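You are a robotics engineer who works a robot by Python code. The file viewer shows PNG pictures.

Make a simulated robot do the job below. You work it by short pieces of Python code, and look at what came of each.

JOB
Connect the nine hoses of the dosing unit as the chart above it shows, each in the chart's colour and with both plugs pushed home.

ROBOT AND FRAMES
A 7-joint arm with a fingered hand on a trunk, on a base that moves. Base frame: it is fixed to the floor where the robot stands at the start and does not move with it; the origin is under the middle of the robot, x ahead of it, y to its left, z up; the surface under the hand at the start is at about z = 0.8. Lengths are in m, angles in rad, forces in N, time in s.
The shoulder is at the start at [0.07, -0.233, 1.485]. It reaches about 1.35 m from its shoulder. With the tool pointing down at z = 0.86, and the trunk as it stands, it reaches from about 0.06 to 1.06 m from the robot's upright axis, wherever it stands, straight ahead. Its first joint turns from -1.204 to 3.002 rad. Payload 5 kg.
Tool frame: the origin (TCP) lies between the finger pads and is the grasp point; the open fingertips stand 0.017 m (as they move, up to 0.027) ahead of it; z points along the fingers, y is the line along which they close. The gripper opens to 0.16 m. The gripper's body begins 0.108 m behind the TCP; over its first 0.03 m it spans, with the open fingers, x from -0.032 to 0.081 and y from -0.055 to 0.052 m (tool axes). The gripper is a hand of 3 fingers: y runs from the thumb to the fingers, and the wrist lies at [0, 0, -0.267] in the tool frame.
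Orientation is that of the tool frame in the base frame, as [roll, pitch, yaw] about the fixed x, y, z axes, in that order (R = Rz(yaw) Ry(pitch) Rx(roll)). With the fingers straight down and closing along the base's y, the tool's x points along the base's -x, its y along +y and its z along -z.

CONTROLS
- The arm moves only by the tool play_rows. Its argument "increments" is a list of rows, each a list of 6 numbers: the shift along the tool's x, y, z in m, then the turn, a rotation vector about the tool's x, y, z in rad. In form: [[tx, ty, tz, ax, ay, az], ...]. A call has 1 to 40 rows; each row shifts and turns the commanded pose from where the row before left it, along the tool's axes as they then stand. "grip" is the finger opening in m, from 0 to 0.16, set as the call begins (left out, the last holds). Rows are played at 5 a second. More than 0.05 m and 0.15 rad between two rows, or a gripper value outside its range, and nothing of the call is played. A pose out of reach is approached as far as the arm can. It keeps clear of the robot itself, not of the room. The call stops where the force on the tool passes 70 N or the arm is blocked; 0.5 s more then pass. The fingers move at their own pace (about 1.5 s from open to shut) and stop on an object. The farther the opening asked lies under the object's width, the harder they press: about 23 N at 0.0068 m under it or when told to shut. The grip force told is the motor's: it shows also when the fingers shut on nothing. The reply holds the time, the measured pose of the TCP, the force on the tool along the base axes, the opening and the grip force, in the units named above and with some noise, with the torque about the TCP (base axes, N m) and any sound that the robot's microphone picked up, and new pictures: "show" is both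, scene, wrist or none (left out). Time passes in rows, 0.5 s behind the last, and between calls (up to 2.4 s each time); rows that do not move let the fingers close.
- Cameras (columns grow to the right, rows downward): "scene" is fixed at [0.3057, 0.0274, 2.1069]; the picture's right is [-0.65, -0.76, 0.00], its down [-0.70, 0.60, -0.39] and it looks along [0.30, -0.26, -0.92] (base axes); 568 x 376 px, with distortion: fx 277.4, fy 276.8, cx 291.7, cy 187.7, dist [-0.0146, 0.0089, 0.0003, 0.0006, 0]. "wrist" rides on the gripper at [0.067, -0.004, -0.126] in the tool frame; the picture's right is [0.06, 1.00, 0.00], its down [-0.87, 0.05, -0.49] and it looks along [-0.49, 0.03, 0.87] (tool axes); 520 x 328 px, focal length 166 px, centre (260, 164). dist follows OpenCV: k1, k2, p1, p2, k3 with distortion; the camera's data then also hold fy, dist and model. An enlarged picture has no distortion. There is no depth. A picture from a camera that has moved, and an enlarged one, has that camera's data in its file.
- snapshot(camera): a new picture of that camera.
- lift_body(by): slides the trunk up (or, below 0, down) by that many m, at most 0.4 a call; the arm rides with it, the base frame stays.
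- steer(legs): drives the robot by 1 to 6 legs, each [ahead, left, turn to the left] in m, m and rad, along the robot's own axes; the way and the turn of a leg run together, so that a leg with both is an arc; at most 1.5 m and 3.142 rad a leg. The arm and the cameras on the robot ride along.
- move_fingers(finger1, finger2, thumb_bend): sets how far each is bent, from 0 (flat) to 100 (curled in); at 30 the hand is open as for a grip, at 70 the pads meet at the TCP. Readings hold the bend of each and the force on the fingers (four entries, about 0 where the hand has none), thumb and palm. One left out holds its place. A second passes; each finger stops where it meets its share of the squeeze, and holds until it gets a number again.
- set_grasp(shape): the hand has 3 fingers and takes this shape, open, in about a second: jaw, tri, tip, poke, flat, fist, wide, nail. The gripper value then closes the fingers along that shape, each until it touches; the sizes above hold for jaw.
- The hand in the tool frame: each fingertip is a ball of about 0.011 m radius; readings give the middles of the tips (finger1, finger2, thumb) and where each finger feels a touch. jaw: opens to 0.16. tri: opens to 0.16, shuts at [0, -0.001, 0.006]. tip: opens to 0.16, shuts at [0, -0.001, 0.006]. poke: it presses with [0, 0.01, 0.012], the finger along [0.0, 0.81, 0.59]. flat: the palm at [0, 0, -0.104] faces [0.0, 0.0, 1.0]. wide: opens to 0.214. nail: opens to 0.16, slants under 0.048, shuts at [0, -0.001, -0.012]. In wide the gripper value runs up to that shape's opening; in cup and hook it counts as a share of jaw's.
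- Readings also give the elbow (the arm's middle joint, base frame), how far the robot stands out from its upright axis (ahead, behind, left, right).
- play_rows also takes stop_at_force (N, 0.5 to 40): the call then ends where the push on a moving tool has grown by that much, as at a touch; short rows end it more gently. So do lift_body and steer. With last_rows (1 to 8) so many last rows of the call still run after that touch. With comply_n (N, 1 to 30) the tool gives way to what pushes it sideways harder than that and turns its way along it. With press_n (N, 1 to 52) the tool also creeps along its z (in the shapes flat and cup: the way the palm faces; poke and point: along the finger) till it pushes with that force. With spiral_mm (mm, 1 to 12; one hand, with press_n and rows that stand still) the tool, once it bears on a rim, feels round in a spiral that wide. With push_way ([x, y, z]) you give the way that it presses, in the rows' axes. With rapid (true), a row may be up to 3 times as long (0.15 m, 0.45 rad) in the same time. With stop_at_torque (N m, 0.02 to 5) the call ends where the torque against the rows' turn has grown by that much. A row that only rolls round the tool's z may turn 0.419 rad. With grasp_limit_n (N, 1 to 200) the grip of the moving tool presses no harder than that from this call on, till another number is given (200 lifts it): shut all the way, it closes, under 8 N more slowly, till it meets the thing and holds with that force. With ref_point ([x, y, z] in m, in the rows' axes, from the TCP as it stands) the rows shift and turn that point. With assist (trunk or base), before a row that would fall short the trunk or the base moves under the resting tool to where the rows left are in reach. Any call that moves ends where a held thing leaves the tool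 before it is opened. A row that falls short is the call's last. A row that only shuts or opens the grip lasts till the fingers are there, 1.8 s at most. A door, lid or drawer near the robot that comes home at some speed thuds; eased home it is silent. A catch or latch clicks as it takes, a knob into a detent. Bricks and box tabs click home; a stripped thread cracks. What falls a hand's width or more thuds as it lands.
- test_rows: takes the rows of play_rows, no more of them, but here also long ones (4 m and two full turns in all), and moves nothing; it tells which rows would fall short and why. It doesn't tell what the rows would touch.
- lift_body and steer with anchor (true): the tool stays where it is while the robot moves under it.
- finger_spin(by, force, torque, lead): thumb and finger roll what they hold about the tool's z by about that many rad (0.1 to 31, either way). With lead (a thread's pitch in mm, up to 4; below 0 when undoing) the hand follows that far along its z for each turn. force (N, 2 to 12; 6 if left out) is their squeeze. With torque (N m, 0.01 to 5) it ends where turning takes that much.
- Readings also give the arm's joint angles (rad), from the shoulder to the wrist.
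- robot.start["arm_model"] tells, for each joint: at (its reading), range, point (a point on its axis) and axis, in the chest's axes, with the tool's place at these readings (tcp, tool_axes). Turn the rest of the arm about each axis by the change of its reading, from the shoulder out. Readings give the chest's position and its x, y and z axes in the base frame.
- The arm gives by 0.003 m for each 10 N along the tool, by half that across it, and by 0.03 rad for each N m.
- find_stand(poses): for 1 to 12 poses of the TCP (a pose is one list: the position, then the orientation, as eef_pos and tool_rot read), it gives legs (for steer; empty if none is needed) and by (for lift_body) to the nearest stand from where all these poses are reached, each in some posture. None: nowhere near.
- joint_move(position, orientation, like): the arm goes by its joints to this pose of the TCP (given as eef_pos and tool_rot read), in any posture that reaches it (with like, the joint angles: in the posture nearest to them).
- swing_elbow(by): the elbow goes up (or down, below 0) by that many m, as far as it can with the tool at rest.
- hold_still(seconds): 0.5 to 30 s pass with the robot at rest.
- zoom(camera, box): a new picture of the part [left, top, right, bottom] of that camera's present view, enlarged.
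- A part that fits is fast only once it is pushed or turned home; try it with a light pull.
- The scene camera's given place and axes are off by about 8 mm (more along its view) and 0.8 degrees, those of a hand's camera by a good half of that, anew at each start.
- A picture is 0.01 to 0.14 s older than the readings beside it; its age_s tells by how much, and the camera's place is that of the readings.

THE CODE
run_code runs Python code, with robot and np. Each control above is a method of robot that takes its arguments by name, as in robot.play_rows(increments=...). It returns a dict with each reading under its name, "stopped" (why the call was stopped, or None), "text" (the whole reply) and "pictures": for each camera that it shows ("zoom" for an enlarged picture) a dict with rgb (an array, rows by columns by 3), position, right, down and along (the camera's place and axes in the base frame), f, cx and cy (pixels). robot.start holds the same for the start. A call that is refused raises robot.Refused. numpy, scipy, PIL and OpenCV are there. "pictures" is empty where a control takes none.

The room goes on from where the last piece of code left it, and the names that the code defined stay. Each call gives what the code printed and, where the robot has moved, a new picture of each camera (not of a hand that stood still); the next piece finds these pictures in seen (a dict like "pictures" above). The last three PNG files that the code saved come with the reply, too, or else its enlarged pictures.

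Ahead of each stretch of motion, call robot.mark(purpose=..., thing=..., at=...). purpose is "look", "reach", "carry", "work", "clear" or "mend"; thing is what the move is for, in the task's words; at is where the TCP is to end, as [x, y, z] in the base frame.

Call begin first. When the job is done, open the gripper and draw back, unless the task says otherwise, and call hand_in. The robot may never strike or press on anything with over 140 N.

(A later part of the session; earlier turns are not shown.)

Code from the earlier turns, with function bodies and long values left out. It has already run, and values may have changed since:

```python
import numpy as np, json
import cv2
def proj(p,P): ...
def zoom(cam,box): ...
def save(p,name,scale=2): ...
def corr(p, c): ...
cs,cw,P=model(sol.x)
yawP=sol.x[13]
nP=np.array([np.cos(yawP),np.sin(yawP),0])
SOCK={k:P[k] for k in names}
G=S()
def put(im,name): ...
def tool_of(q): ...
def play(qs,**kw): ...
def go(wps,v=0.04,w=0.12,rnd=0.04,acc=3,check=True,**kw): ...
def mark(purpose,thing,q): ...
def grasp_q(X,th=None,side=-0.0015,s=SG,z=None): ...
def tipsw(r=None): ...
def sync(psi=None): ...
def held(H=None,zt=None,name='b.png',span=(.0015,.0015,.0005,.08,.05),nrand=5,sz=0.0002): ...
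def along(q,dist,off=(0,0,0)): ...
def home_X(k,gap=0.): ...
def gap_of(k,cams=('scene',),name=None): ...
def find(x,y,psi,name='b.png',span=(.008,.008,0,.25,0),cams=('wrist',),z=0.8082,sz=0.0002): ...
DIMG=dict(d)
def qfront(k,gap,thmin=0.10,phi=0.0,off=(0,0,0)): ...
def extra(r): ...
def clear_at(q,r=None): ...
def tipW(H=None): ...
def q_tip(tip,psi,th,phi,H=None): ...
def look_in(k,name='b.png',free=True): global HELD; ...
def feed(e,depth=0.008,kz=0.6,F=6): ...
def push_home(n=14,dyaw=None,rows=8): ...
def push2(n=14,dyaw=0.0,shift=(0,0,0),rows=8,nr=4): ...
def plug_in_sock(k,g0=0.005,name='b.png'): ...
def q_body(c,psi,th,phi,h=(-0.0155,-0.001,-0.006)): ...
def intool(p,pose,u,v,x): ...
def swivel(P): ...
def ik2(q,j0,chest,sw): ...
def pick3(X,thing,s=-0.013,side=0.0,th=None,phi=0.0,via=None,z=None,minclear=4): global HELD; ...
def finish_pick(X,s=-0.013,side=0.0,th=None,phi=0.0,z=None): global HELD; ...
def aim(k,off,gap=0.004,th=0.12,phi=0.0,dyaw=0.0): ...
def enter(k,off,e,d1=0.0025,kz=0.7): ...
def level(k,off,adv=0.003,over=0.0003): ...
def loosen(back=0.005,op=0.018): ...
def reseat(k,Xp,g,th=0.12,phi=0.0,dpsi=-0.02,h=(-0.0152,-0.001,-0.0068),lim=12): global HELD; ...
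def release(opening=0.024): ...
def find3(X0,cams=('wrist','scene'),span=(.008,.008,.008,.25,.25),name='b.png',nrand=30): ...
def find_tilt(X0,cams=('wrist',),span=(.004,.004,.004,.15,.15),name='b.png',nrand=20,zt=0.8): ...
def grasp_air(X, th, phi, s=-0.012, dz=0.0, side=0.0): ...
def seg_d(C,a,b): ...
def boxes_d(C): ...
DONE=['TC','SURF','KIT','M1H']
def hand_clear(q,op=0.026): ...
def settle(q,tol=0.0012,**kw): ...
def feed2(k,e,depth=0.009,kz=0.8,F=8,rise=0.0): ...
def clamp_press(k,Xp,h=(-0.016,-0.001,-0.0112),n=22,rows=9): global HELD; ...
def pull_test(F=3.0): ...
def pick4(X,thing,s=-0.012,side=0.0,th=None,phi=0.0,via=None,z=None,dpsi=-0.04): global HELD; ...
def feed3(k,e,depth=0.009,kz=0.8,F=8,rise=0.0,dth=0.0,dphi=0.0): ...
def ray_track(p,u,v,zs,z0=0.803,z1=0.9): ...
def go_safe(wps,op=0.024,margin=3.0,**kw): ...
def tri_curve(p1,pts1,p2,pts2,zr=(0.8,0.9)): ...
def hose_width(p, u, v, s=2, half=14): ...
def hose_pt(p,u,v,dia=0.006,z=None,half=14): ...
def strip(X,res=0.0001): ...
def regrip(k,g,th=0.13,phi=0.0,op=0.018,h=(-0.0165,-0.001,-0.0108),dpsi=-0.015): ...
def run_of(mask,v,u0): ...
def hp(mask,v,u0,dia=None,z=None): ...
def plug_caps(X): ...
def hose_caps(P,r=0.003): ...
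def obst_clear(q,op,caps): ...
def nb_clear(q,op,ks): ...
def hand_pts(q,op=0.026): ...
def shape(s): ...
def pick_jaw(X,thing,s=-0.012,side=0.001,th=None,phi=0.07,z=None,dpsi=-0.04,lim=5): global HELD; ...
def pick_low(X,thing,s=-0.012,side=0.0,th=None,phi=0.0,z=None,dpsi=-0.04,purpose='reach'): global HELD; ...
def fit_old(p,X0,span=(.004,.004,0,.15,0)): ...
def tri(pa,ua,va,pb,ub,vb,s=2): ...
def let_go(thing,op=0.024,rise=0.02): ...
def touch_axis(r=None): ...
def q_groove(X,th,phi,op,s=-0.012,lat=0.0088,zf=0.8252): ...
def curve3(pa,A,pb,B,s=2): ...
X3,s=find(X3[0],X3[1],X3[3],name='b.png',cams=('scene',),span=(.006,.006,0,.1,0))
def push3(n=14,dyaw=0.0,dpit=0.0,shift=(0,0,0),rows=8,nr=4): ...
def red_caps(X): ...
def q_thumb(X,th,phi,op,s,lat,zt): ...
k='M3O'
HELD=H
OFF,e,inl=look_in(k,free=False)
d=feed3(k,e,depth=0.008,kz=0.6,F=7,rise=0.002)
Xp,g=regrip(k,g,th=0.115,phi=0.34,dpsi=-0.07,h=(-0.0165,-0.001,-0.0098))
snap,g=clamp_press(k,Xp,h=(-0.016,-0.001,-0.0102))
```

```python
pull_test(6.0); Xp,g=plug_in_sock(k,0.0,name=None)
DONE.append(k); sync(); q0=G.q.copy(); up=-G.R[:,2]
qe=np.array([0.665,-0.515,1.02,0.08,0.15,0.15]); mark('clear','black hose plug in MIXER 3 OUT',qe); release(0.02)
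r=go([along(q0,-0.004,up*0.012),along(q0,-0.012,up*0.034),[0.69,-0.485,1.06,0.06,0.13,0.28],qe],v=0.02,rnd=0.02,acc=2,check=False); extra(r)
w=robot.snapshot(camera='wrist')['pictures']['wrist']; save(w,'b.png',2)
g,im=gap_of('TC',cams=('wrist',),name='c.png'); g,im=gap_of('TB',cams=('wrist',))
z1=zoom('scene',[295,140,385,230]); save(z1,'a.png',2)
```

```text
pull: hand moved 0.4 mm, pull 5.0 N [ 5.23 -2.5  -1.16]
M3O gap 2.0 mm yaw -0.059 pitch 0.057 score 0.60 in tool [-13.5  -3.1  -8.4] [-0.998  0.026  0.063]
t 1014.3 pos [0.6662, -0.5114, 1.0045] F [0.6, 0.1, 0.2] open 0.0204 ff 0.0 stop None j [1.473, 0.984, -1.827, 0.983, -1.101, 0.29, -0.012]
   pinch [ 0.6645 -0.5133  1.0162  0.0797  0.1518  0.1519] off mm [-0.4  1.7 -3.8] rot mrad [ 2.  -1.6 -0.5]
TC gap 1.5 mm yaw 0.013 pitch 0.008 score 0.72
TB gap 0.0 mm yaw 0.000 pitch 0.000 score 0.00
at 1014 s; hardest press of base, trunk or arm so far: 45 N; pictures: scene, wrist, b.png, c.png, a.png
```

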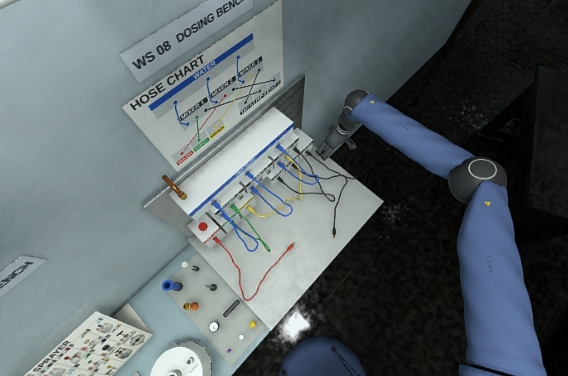

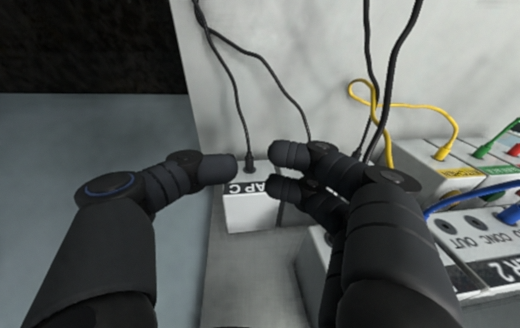

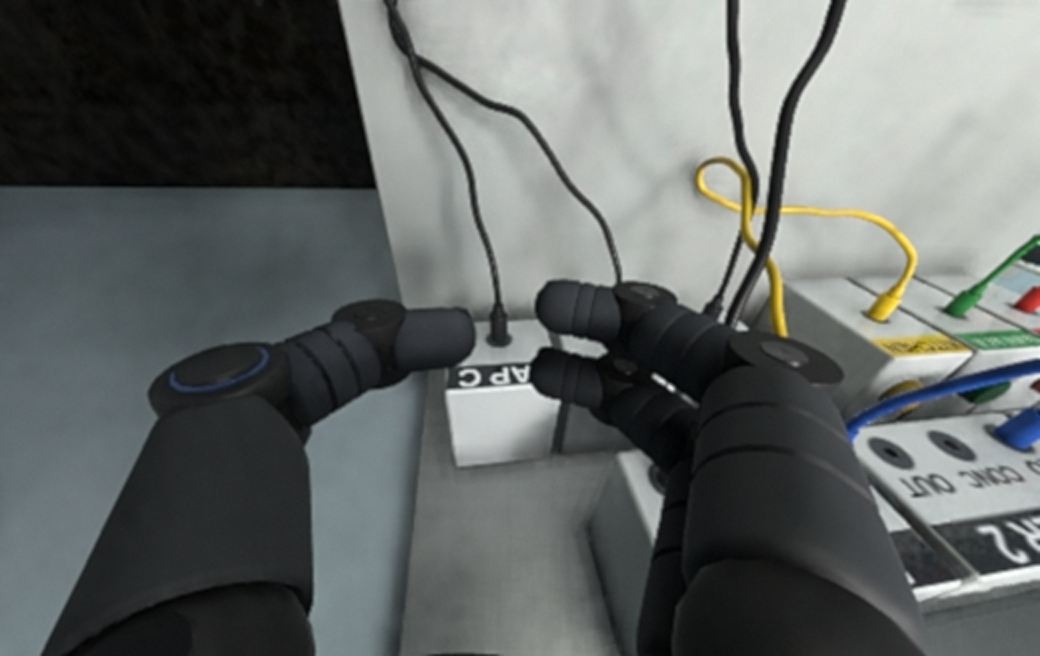

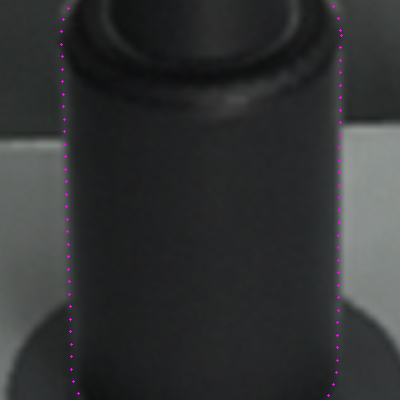

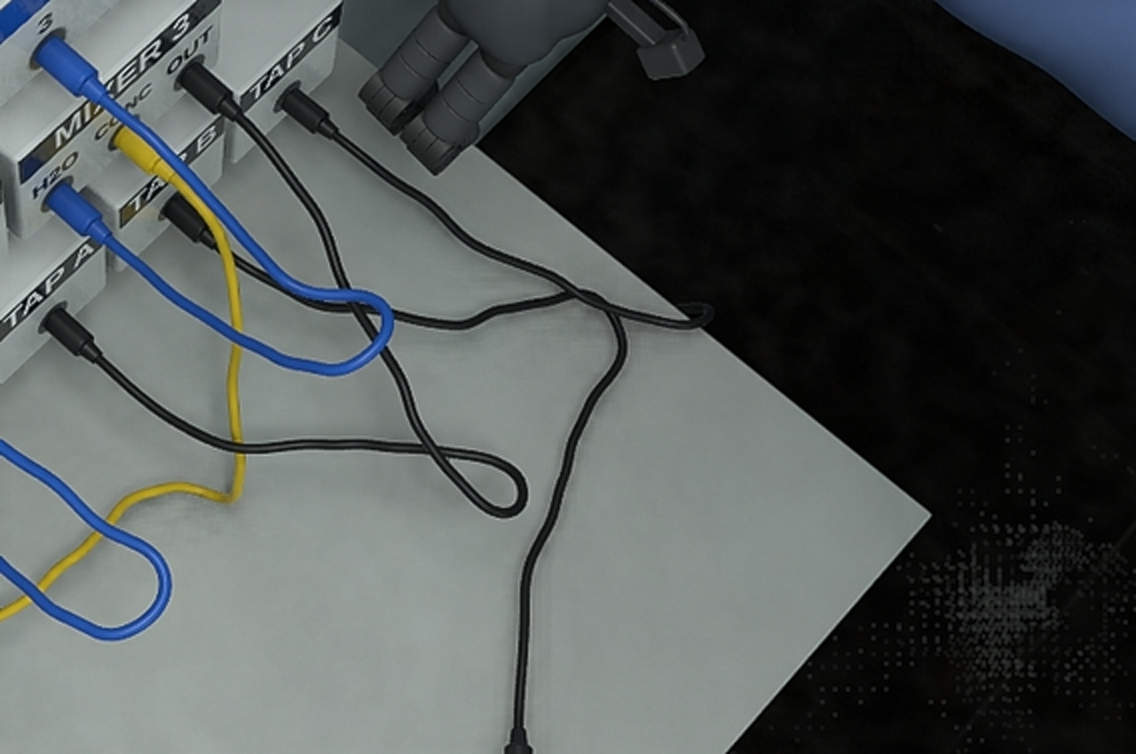

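```python
k='TC'; q=q_body(home_X(k,0.0015)[:3],yawP-0.07,0.16,0.08,(-0.0165,-0.001,-0.0102)); print(q.round(3),{a:float(b) for a,b in {**clear_at(along(q,0.003)),**hand_clear(along(q,0.0015),0.012)}.items() if b<30})
mark('reach','black hose plug in TAP C',q); sync(); up=-tool_of(q)[1][:,2]
DONE.remove('TC')
r=go_safe([along(q,-0.02,up*0.07),along(q,-0.004,up*0.022)],op=0.02,v=0.02,rnd=0.03,margin=1.0); DONE.append('TC')
Xp,g=plug_in_sock(k,0.001)
```

```text
[ 0.74  -0.495  0.887  0.025  0.16   0.08 ] {'j5': 28.4, 'unit': 0.5, 'plug TC': -1.5}
least room unit 9.4 at row 8 of 9
t 1016.5 pos [0.7357, -0.4979, 0.8973] F [-0.7, -0.5, -0.1] open 0.0204 ff 0.0 stop None j [1.332, 0.73, -1.887, 0.602, -0.974, 0.356, -0.012]
   pinch [ 0.7338 -0.4989  0.9091  0.0264  0.1575  0.0806] off mm [ 1.2 -2.1  0.4] rot mrad [0.5 2.5 1.3]
TC gap -1.0 mm yaw 0.019 pitch 0.074 score 0.91 in tool [-21.6   1.9  14.3] [-0.992  0.091  0.089]
at 1017 s; hardest press of base, trunk or arm so far: 45 N; pictures: scene, wrist, b.png
```

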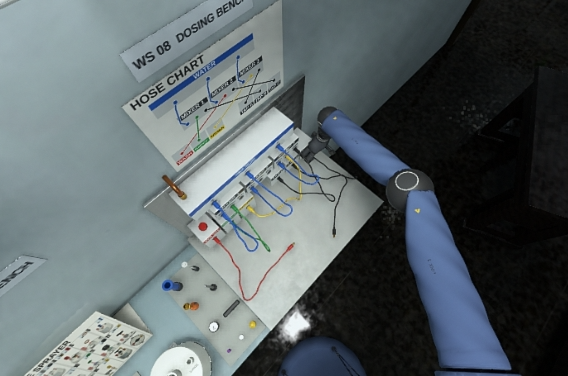

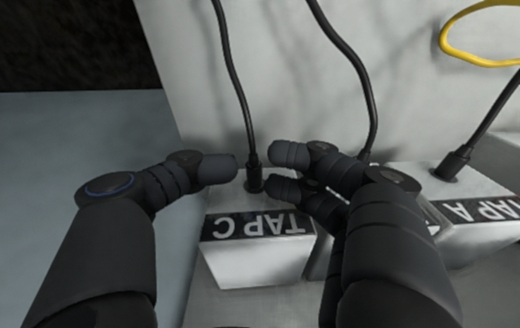

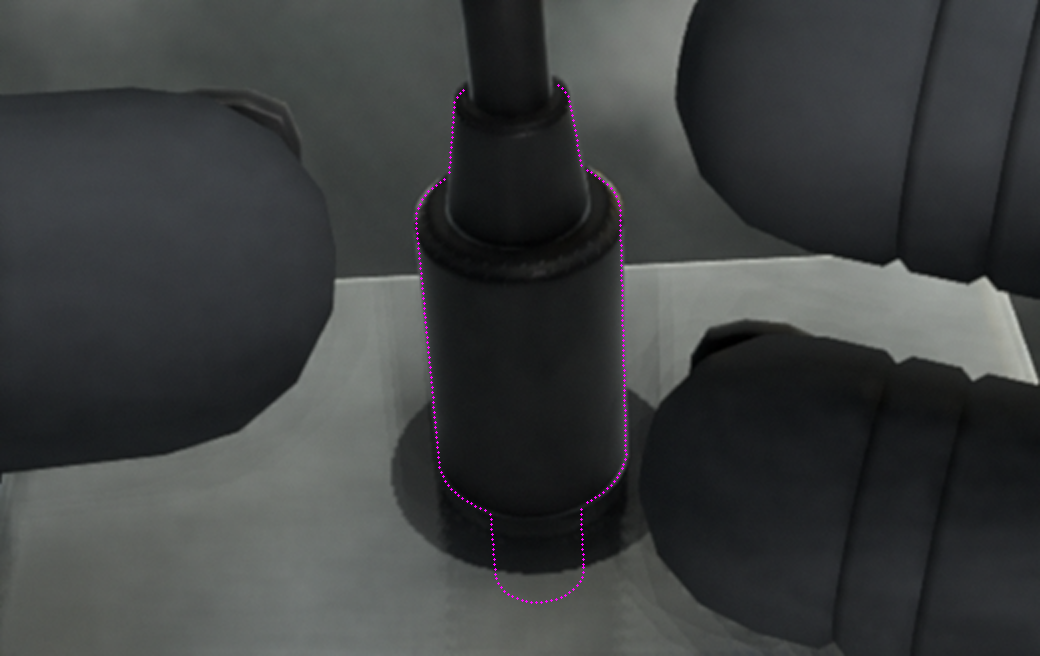

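```python
mark('work','black hose plug in TAP C',q); sync()
r=go([q],v=0.008,acc=2,check=False,stop_at_force=5); extra(r); sync()
Xp,g=plug_in_sock(k,0.001,name='c.png')
snap,g=clamp_press(k,Xp,h=(-0.016,-0.001,-0.0102),n=24,rows=7); print(snap,g); touch_axis()
```

```text
t 1017.9 pos [0.7426, -0.4932, 0.8726] F [-0.3, 0.5, 0.2] open 0.0204 ff 0.1 stop None j [1.297, 0.682, -1.89, 0.525, -0.948, 0.38, -0.016]
   pinch [ 0.7407 -0.4941  0.8844  0.0202  0.1635  0.0766] off mm [ 0.6  0.4 -2.6] rot mrad [-3.4 -3.5 -5.3]
TC gap 1.7 mm yaw 0.016 pitch 0.022 score 0.87 in tool [-18.5  -1.1  -9.4] [-0.985  0.091  0.146]
adjust [-2.5 -0.   0.9]
  F [0.6, -1.3, 0.4] forces [1.8, 7.1, 12.0] ff 13.9 tips [[0.0151, 0.0088, -0.0131], [-0.0145, 0.0164, -0.0122], [0.0011, -0.0176, -0.0145]] 
  world [[0.727, -0.4842, 0.8852], [0.7562, -0.4763, 0.8897], [0.7411, -0.5105, 0.8868]] touch [[0.7333, -0.4906, 0.8867], [0.7579, -0.4846, 0.8873], [0.7445, -0.501, 0.8872]] t 1020.3
press went in 2.2 left -2.5 up -1.9 | stop: None [-22.68, 1.93, 0.74] [0.06, -0.41, 0.31] [ 0.744 -0.496  0.885  0.03   0.17   0.075]
  F [-24.3, 0.5, 1.7] forces [6.9, 17.8, 19.5] ff 19.9 tips [[0.0145, 0.0081, -0.0132], [-0.0153, 0.0167, -0.0117], [-0.0003, -0.0174, -0.0136]] 
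  world [[0.7312, -0.4886, 0.8841], [0.7606, -0.4794, 0.8883], [0.7464, -0.5138, 0.8851]] touch [[0.735, -0.4943, 0.8847], [0.7614, -0.4871, 0.887], [0.7483, -0.5048, 0.8865]] t 1021.9
TC gap 0.2 mm yaw 0.013 pitch 0.088 score 0.81 in tool [-14.    0.4 -11.2] [-0.993  0.084  0.088]
False 0.00022657041759525004
touch (in,up) mm [(-37.6, -2.9), (-10.6, -0.5), (-25.4, -1.1)]
at 1022 s; hardest press of base, trunk or arm so far: 45 N; pictures: scene, wrist, c.png, b.png
```

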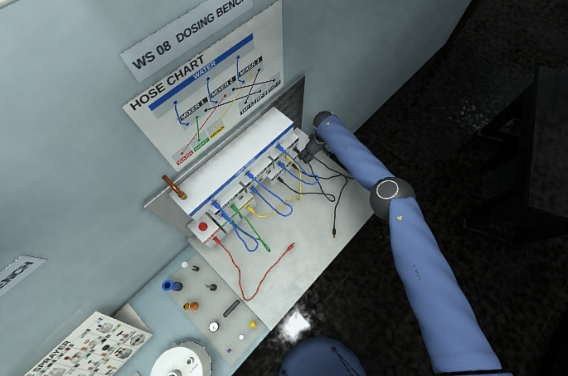

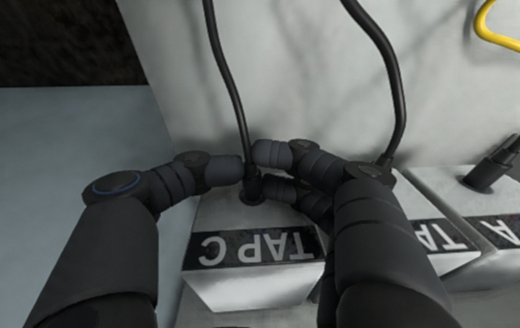

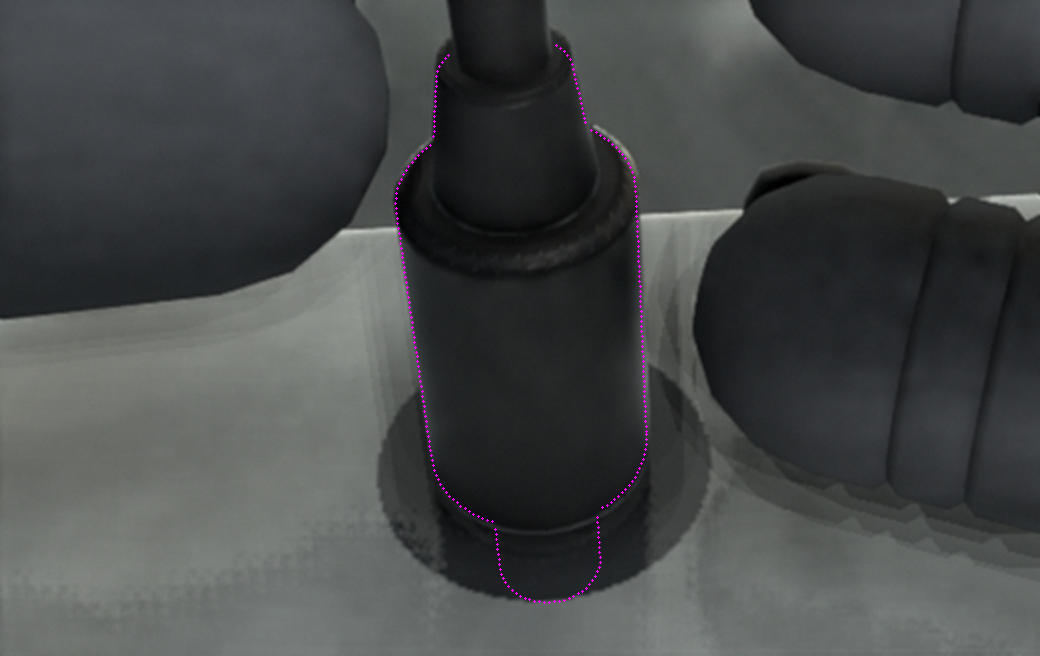

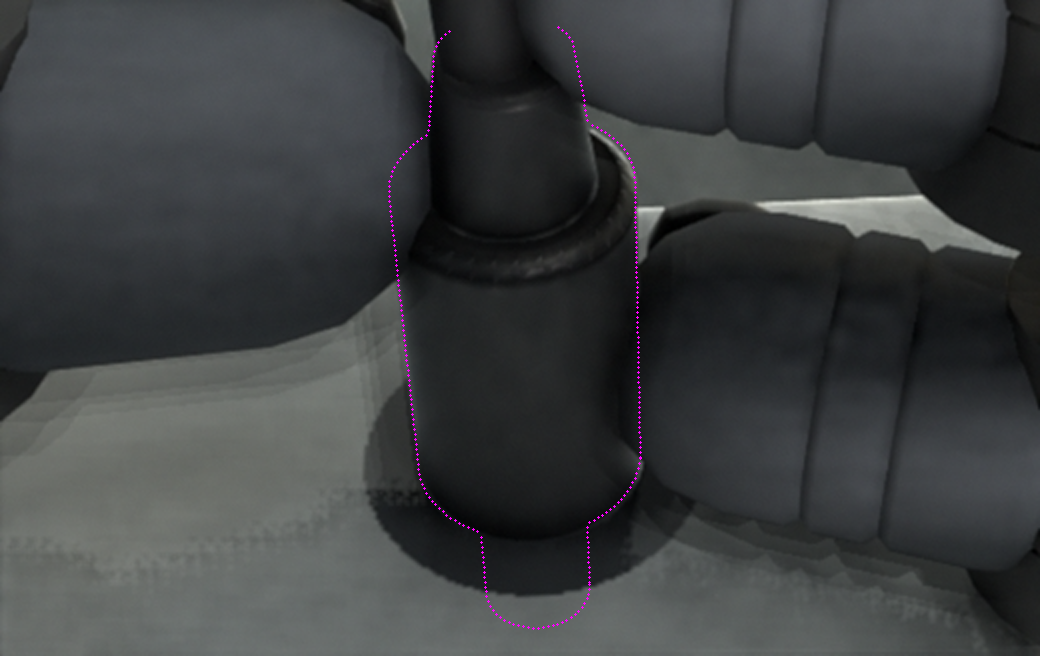

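```python
sync(); q0=G.q.copy(); up=-G.R[:,2]
r=robot.play_rows(increments=[[*map(float,G.R.T@(-nP*0.0025)),0,0,0]]*2); G.last=r; print(r['wrist_force'])
mark('clear','black hose plug in TAP C',along(q0,-0.04,up*0.04)); release(0.022); q0=G.q.copy()
r=go([along(q0,-0.004,up*0.012),along(q0,-0.02,up*0.034)],v=0.018,rnd=0.01,acc=2,check=False); extra(r)
gq=grasp_q(X3,th=0.1,side=0,s=-0.012,z=0.812); mark('reach','black hose plug (TAP B hose)',gq)
r=go_safe([[0.60,-0.545,0.95,0.4,0.13,0.05],[0.44,-0.52,0.95,1.2,0.1,0]],op=0.024,v=0.03,w=0.12,rnd=0.06,grip=0.024)
w=robot.snapshot(camera='wrist')['pictures']['wrist']; save(w,'b.png',2)
z1=zoom('scene',[250,160,370,280]); save(z1,'a.png',2)
```

```text
[-4.9, -1.0, 0.6]
t 1026.5 pos [0.7204, -0.4983, 0.9078] F [0.1, -0.2, -0.7] open 0.0228 ff 0.0 stop None j [1.344, 0.794, -1.843, 0.719, -0.991, 0.283, 0.012]
   pinch [ 0.7185 -0.4992  0.9196  0.0187  0.1565  0.0766] off mm [ 0.4  0.2 -1.7] rot mrad [-1.5 12.5 -7.1]
least room plug TC 29.6 at row 0 of 13
t 1030.2 pos [0.4416, -0.5153, 0.9392] F [0.3, -0.2, -0.5] open 0.0237 ff 0.1 stop None j [1.55, 1.285, -2.063, 1.497, -1.007, 0.106, -0.97]
   pinch [ 0.4412 -0.5164  0.9511  1.19    0.098   0.0046] off mm [1.2 3.6 1.1] rot mrad [ -0.2   5.  -10. ]
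at 1030 s; hardest press of base, trunk or arm so far: 45 N; pictures: scene, wrist, b.png, a.png
```

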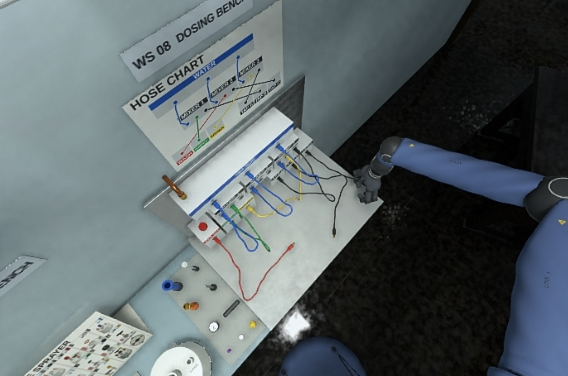

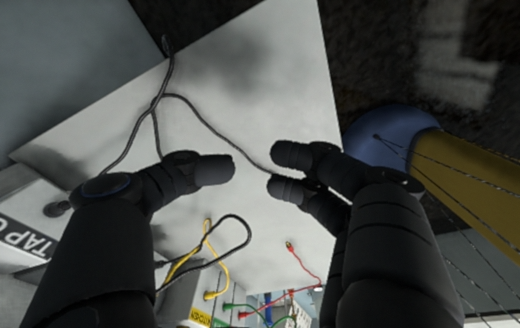

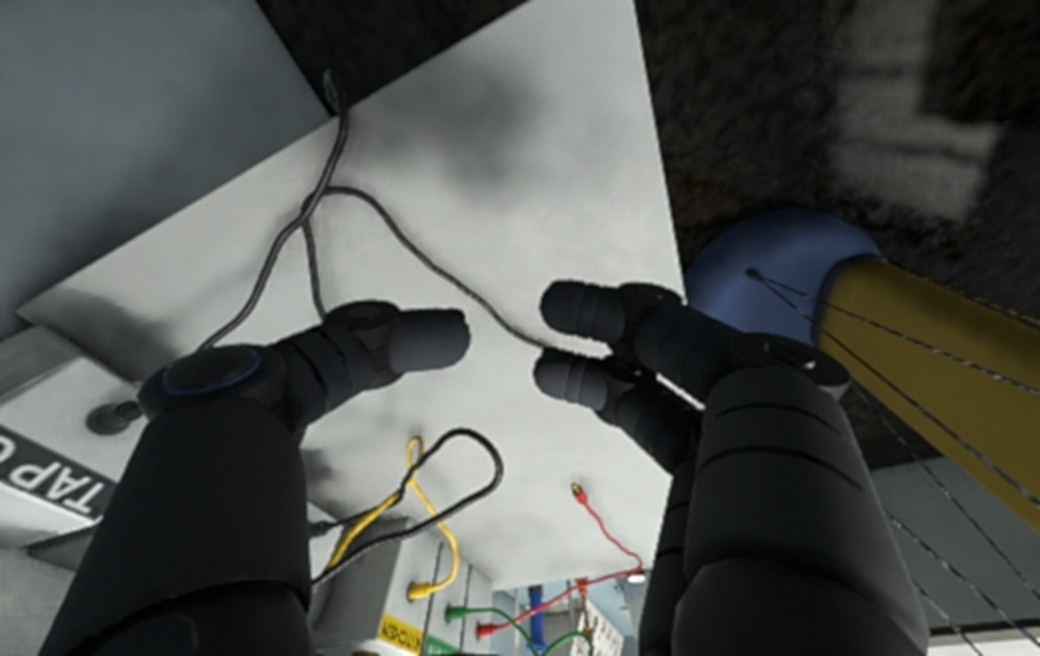

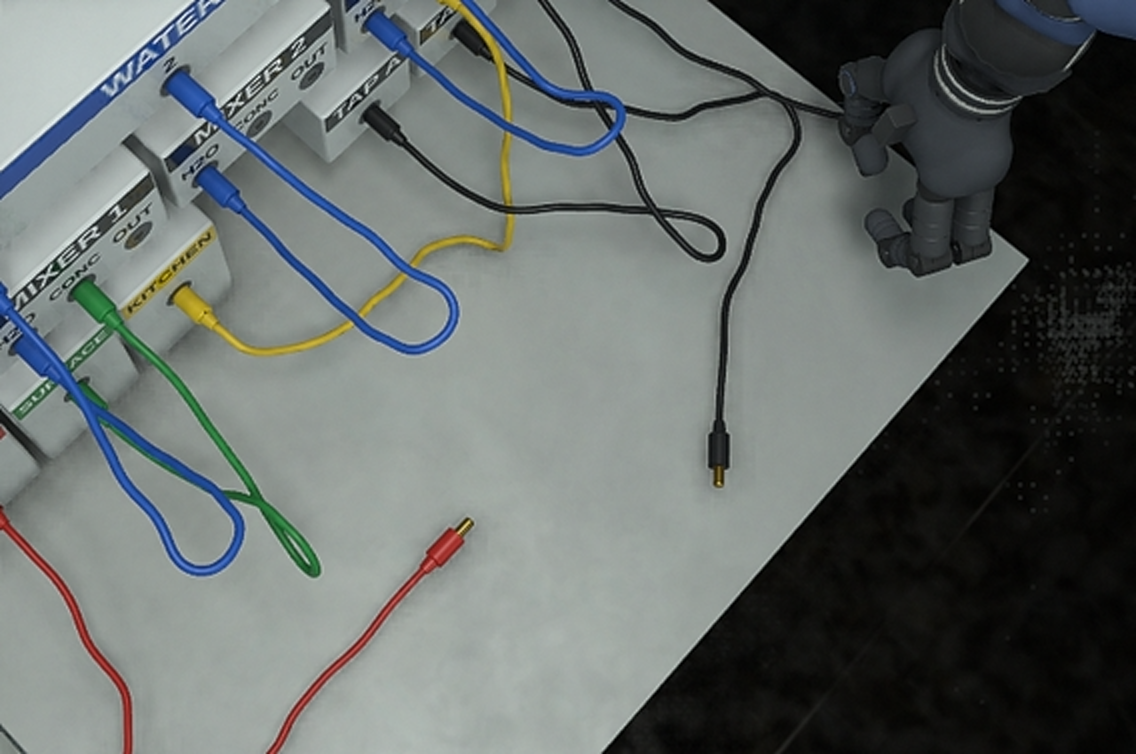

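```python
a=corr(z1,cs); b=corr(w,cw)
K1C=curve3(b,[(400,490),(430,450),(465,432),(492,450),(500,475),(480,497),(440,517),(380,543)],a,[(430,165),(470,195),(510,210),(560,208),(620,208),(690,214),(716,228),(723,245),(712,260),(695,252),(660,215),(635,170),(600,120),(580,70)])
X3,s=find(X3[0],X3[1],X3[3],name='c.png',cams=('scene',),span=(.006,.006,0,.1,0)); X3[4]=0
```

```text
[ 0.565 -0.398  0.928] 0.1
[ 0.547 -0.401  0.901] 0.0
[ 0.509 -0.42   0.908] 0.3
[ 0.492 -0.411  0.92 ] 0.1
[ 0.489 -0.401  0.933] 0.0
[ 0.499 -0.406  0.948] 0.2
[ 0.537 -0.385  0.944] 0.1
[ 0.573 -0.391  0.958] 0.4
plug [ 0.3931 -0.3344  0.8082  2.3586 -0.0077] score 0.96
at 1030 s; hardest press of base, trunk or arm so far: 45 N; pictures: c.png
```

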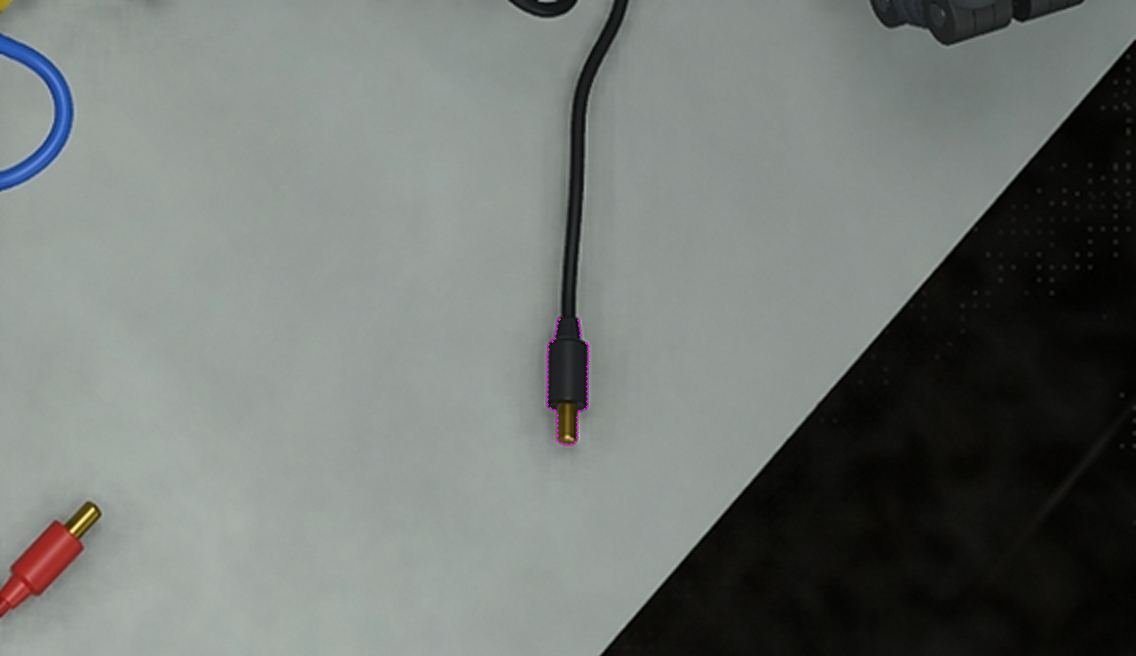

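```python
def nb2(q,op,ks):
    C,rr=hand_pts(q,op); o=[]
    for kk in ks:
        S=SOCK[kk]; rb=0.0086 if kk=='M1C' else 0.0079
        P=C-S; ax_=-(P@nP); rad=np.linalg.norm(P+np.outer(ax_,nP),axis=1)
        def cyl(a0,a1,r):
            da=np.maximum(0,np.maximum(a0-ax_,ax_-a1)); dr=np.maximum(0,rad-r); return np.hypot(da,dr)-rr
        o.append(round(1000*float(min(cyl(0,0.0256,rb).min(),cyl(0.0256,0.035,0.005).min())),1))
    return o
print(DIMG)
k='M1O'
for nm,g,h,op in (('feed',0.006,(-0.0115,-0.001,-0.0055),0.006),('open',0.006,(-0.0165,-0.001,-0.008),0.013),('home',0.0,(-0.016,-0.001,-0.008),0.007),('home-eq',0.0,(-0.016,-0.001,-0.0105),0.007)):
    for th in (0.13,0.18,0.25):
        print(nm,th,[(phi,nb2(q_body(home_X(k,g)[:3],yawP-(0 if nm=='feed' else 0.06),th,phi,h),op,['M1C','M2H','W2'])) for phi in (0.0,0.06,0.12,0.18)])
```

```text
{'rp': 0.004, 'lp': 0.013, 'rb': 0.0081, 'lb': np.float64(0.025593783309215377), 'rc1': np.float64(0.005664955810152428), 'rc2': np.float64(0.004259351103128749), 'lc': np.float64(0.009637140355783147)}
feed 0.13 [(0.0, [-2.0, 7.1, 4.0]), (0.06, [0.5, 5.4, -4.0]), (0.12, [3.1, 3.3, -11.3]), (0.18, [5.6, 1.2, -16.9])]
feed 0.18 [(0.0, [-1.9, 7.0, 7.2]), (0.06, [0.6, 5.4, 0.1]), (0.12, [3.1, 3.4, -6.0]), (0.18, [5.7, 1.5, -10.3])]
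feed 0.25 [(0.0, [-1.9, 6.9, 13.3]), (0.06, [0.6, 5.5, 7.4]), (0.12, [3.1, 3.2, 2.7]), (0.18, [5.7, 0.9, -0.5])]
open 0.13 [(0.0, [-6.6, 5.8, 8.3]), (0.06, [-3.9, 4.3, 1.3]), (0.12, [-1.2, 1.9, -4.6]), (0.18, [1.5, -0.2, -8.9])]
open 0.18 [(0.0, [-6.7, 5.5, 12.5]), (0.06, [-4.1, 4.0, 6.4]), (0.12, [-1.4, 1.8, 1.4]), (0.18, [1.3, -0.0, -2.1])]
open 0.25 [(0.0, [-7.0, 5.2, 19.5]), (0.06, [-4.4, 3.7, 14.4]), (0.12, [-1.7, 1.8, 10.4]), (0.18, [1.0, 0.2, 7.8])]
home 0.13 [(0.0, [-4.8, 6.4, 5.7]), (0.06, [-2.4, 4.6, -2.0]), (0.12, [0.0, 2.7, -8.8]), (0.18, [2.5, 1.0, -14.1])]
home 0.18 [(0.0, [-5.0, 6.3, 9.1]), (0.06, [-2.6, 4.6, 2.3]), (0.12, [-0.1, 2.7, -3.5]), (0.18, [2.4, 0.4, -7.6])]
home 0.25 [(0.0, [-5.2, 6.2, 15.2]), (0.06, [-2.8, 4.2, 9.6]), (0.12, [-0.5, 2.1, 5.1]), (0.18, [1.1, -0.3, 2.0])]
home-eq 0.13 [(0.0, [-6.7, 5.2, 5.7]), (0.06, [-4.4, 3.2, -1.7]), (0.12, [-2.1, 1.5, -8.3]), (0.18, [0.3, -0.8, -13.4])]
home-eq 0.18 [(0.0, [-6.8, 5.0, 9.1]), (0.06, [-4.6, 3.2, 2.5]), (0.12, [-2.2, 1.5, -3.1]), (0.18, [0.2, -1.4, -7.1])]
home-eq 0.25 [(0.0, [-7.0, 4.9, 15.1]), (0.06, [-4.8, 2.9, 9.7]), (0.12, [-2.5, 0.7, 5.3]), (0.18, [-0.8, -2.0, 2.3])]
at 1030 s; hardest press of base, trunk or arm so far: 45 N; pictures: none, as the robot has not moved
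```

```python
sync(); z=corr(zoom('scene',[345,145,400,210]),cs); im=cv2.resize(z['rgb'],None,fx=2,fy=2,interpolation=cv2.INTER_CUBIC); im=np.clip(im*1.6,0,255).astype(np.uint8)
def P2(pt): u,v=proj(z,G.p+G.R@np.array(pt))*2; return int(u),int(v)
for zz,col in ((-0.115,(255,0,0)),(-0.135,(0,255,0)),(-0.155,(255,255,0)),(-0.175,(0,255,255))):
    for t in np.linspace(0,2*np.pi,48):
        cv2.circle(im,P2([0.035*np.cos(t),0.035*np.sin(t)+0.02*np.sign(np.sin(t))*(zz>-0.17),zz]),1,col,-1)
put(im,'a.png')
```

```text
at 1030 s; hardest press of base, trunk or arm so far: 45 N; pictures: a.png
```

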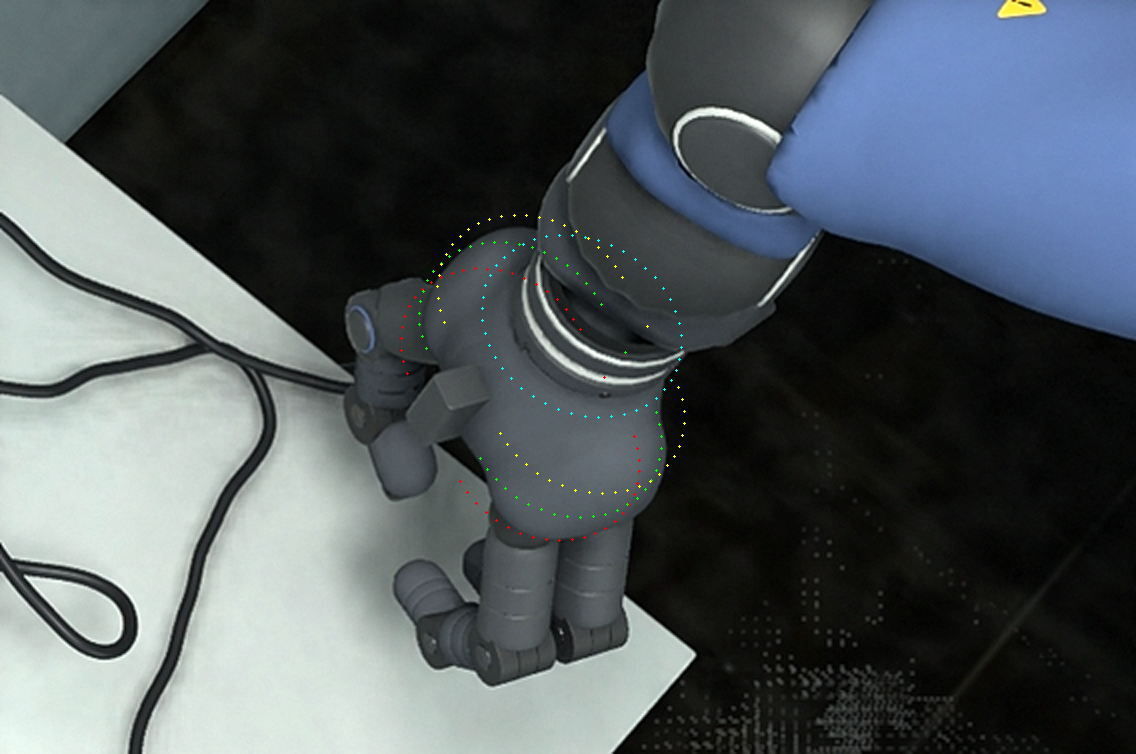

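```python
gq=grasp_q(X3,th=0.12,side=0,s=-0.012,z=0.812); gq[3]-=0.04; mark('reach','black hose plug (TAP B hose)',gq)
r=go_safe([[0.375,-0.44,0.90,1.9,0.11,0],gq+[-0.004,-0.008,0.045,0,0,0],gq+[0,0,0.033,0,0,0]],op=0.024,v=0.028,w=0.12,rnd=0.04)
X3,s=find(X3[0],X3[1],X3[3],span=(.005,.005,0,.1,0),name='c.png'); X3[4]=0
assert s>0.6
H,sc=pick_low(X3,'black hose plug (TAP B hose)',s=-0.012,th=0.12,phi=0.0)
```

```text
least room plug TC 241.1 at row 0 of 12
t 1033.0 pos [0.3998, -0.3406, 0.8306] F [0.3, -0.1, -0.3] open 0.0237 ff 0.0 stop None j [1.431, 1.094, -2.154, 1.653, -0.906, -0.009, -1.791]
   pinch [ 0.4008 -0.3415  0.8425  2.3227  0.117   0.0095] off mm [-0.9  1.2 -2.5] rot mrad [-8.7  4.9  4.1]
plug [ 0.3954 -0.3323  0.8083  2.3464  0.1075] score 0.92
t 1034.1 pos [0.3988, -0.3401, 0.8145] F [-0.3, -0.3, -0.5] open 0.0237 ff 0.0 stop None j [1.401, 1.084, -2.149, 1.63, -0.874, -0.005, -1.784]
   pinch [ 0.3998 -0.3412  0.8264  2.3048  0.123   0.0016] off mm [-4.  -0.3 -0.6] rot mrad [ 1.2  3.2 -1.7]
t 1035.6 pos [0.4014, -0.3416, 0.8003] F [1.0, 0.8, -0.3] open 0.0238 ff 0.1 stop stopped in row 5: the force on the tool changed by as much as was asked; the commanded pose now lies on the row's line, as far along as the tool got j [1.375, 1.075, -2.143, 1.611, -0.846, -0.01, -1.794]
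   pinch [ 0.4022 -0.3427  0.8122  2.3035  0.114  -0.0095] off mm [0. 0. 0.] rot mrad [0. 0. 0.]
before closing [-13.2   0.2  -5. ]
  F [0.6, 0.7, 2.7] forces [1.7, 2.3, 4.6] ff 5.2 tips [[0.0149, 0.0121, -0.0128], [-0.0147, 0.0154, -0.0119], [0.0002, -0.0177, -0.0143]] 
  world [[0.4044, -0.3602, 0.81], [0.3822, -0.3404, 0.8124], [0.4169, -0.3295, 0.8135]] touch [[0.4077, -0.3573, 0.8033], [0.3892, -0.3349, 0.81], [0.4092, -0.3341, 0.8087]] t 1037.4
held [ 0.396  -0.3287  0.8091  2.2512  0.0569] score 0.76 in tool mm [-12.5  -1.8  -6.9] [-0.997 -0.054  0.058]
at 1037 s; hardest press of base, trunk or arm so far: 45 N; pictures: scene, wrist, c.png, b.png
```

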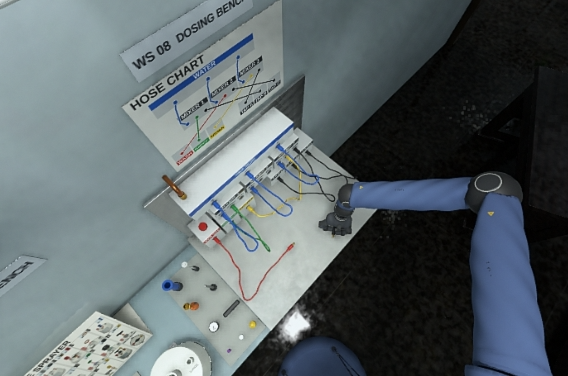

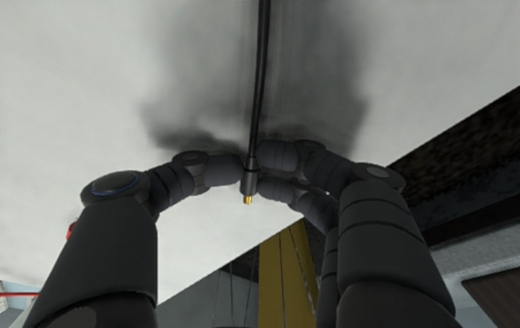

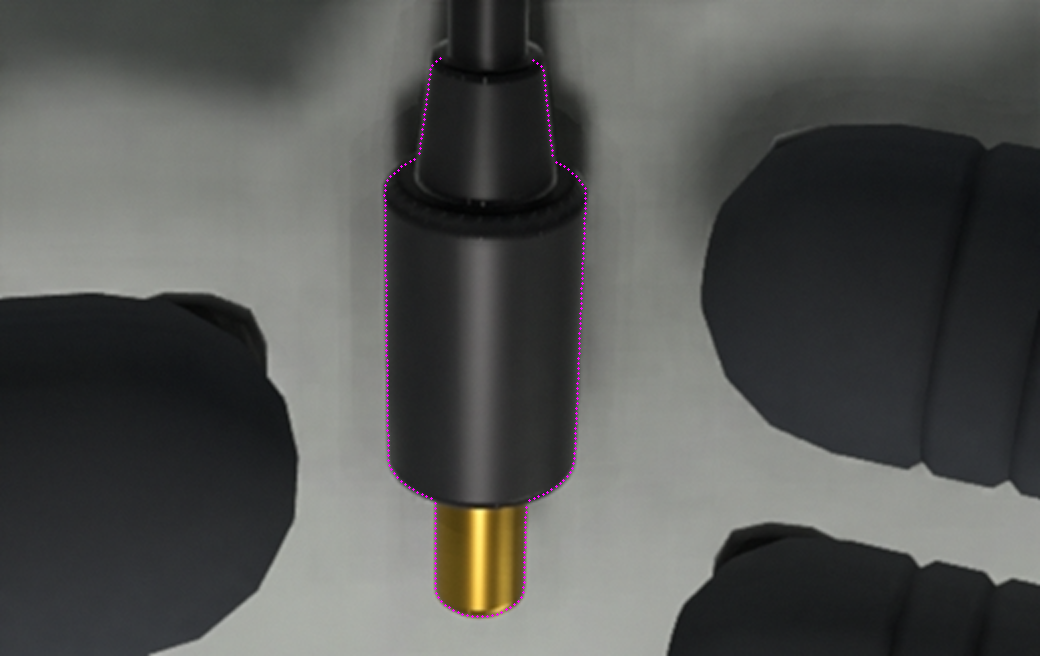

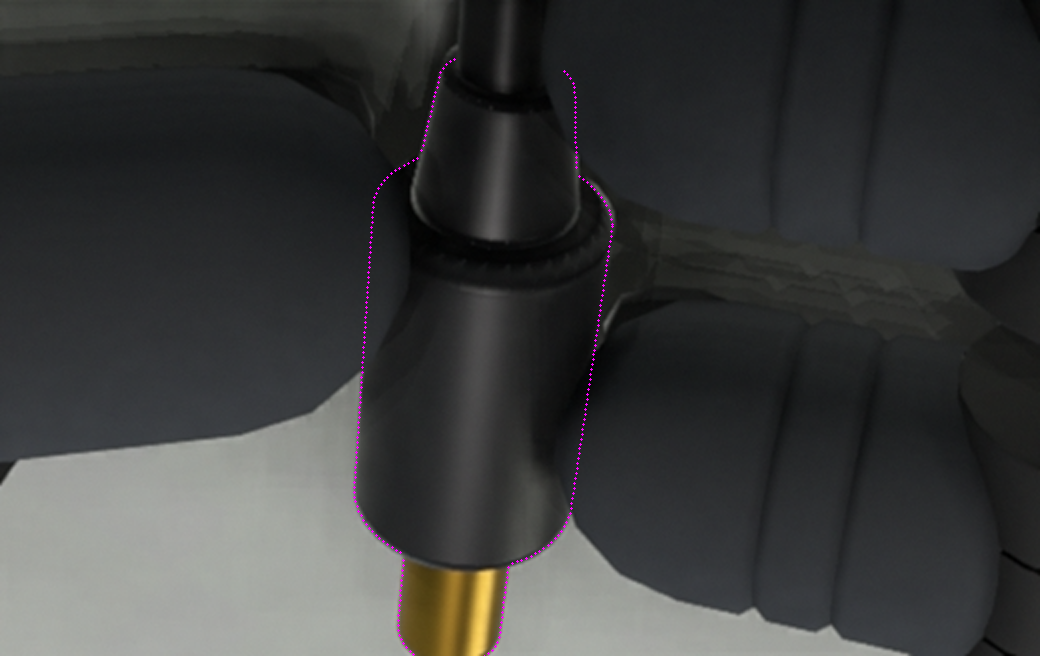

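```python
k='M1O'; sync(); q0=G.q.copy(); mark('carry','black hose plug (TAP B hose)',qfront(k,0.018,0.15,0.1))
r=play(np.array([q0+[0,0,z,0,0,0] for z in (0.001,0.004,0.008,0.012)]),grip=0.0,grasp_limit_n=13); tipsw()
H,sc=held(HELD,span=(.003,.003,.002,.2,.1),nrand=8,sz=0.001,name=None); HELD=H; sync()
r=go_safe([[0.41,-0.27,0.85,2.25,0.11,0],[0.42,-0.165,0.885,1.9,0.11,0],[0.44,-0.098,0.985,1.15,0.11,0]],op=0.008,v=0.02,w=0.1,rnd=0.05,acc=3); tipsw()
w=robot.snapshot(camera='wrist')['pictures']['wrist']; save(w,'b.png',2)
z1=zoom('scene',[225,160,365,290]); save(z1,'a.png',2)
```

```text
t 1039.3 pos [0.4017, -0.3403, 0.8098] F [0.2, 0.4, 0.1] open 0.0064 ff 13.3 stop None j [1.388, 1.087, -2.138, 1.627, -0.86, -0.014, -1.792]
   pinch [ 0.4025 -0.3414  0.8217  2.3034  0.115  -0.0105] off mm [-0.8 -1.9 -3. ] rot mrad [ 1.4 -0.6 -1.8]
  F [0.2, 0.4, 0.1] forces [2.7, 5.2, 10.2] ff 13.3 tips [[0.0149, 0.0122, -0.0119], [-0.0146, 0.0142, -0.0113], [0.0007, -0.0163, -0.0144]] 
  world [[0.4034, -0.3605, 0.8198], [0.3822, -0.3401, 0.8226], [0.4153, -0.3312, 0.8242]] touch [[0.4062, -0.3526, 0.8178], [0.3879, -0.3354, 0.8183], [0.4082, -0.3354, 0.8193]] t 1039.3
held [ 0.3956 -0.3311  0.8194  2.2288  0.0658] score 0.92 in tool mm [-12.6  -1.2  -6.4] [-0.996 -0.077  0.05 ]
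least room plug M2H 188.6 at row 17 of 19
t 1049.0 pos [0.4391, -0.0958, 0.9725] F [0.4, -0.8, 0.3] open 0.0064 ff 13.1 stop None j [1.457, 0.944, -1.876, 1.99, -1.122, -0.201, -0.164]
   pinch [ 0.4386 -0.0971  0.9844  1.1534  0.112   0.0075] off mm [-1.4  1.  -0.6] rot mrad [4.9 6.1 3.4]
  F [0.4, -0.8, 0.3] forces [2.5, 5.4, 9.9] ff 13.1 tips [[0.0149, 0.0122, -0.0119], [-0.0146, 0.0142, -0.0113], [0.0007, -0.0163, -0.0144]] 
  world [[0.4215, -0.1056, 0.9828], [0.4316, -0.078, 0.9855], [0.4532, -0.1046, 0.9866]] touch [[0.43, -0.1054, 0.9809], [0.4382, -0.0807, 0.9823], [0.4457, -0.0993, 0.9823]] t 1049.0
at 1049 s; hardest press of base, trunk or arm so far: 45 N; pictures: scene, wrist, b.png, a.png
```

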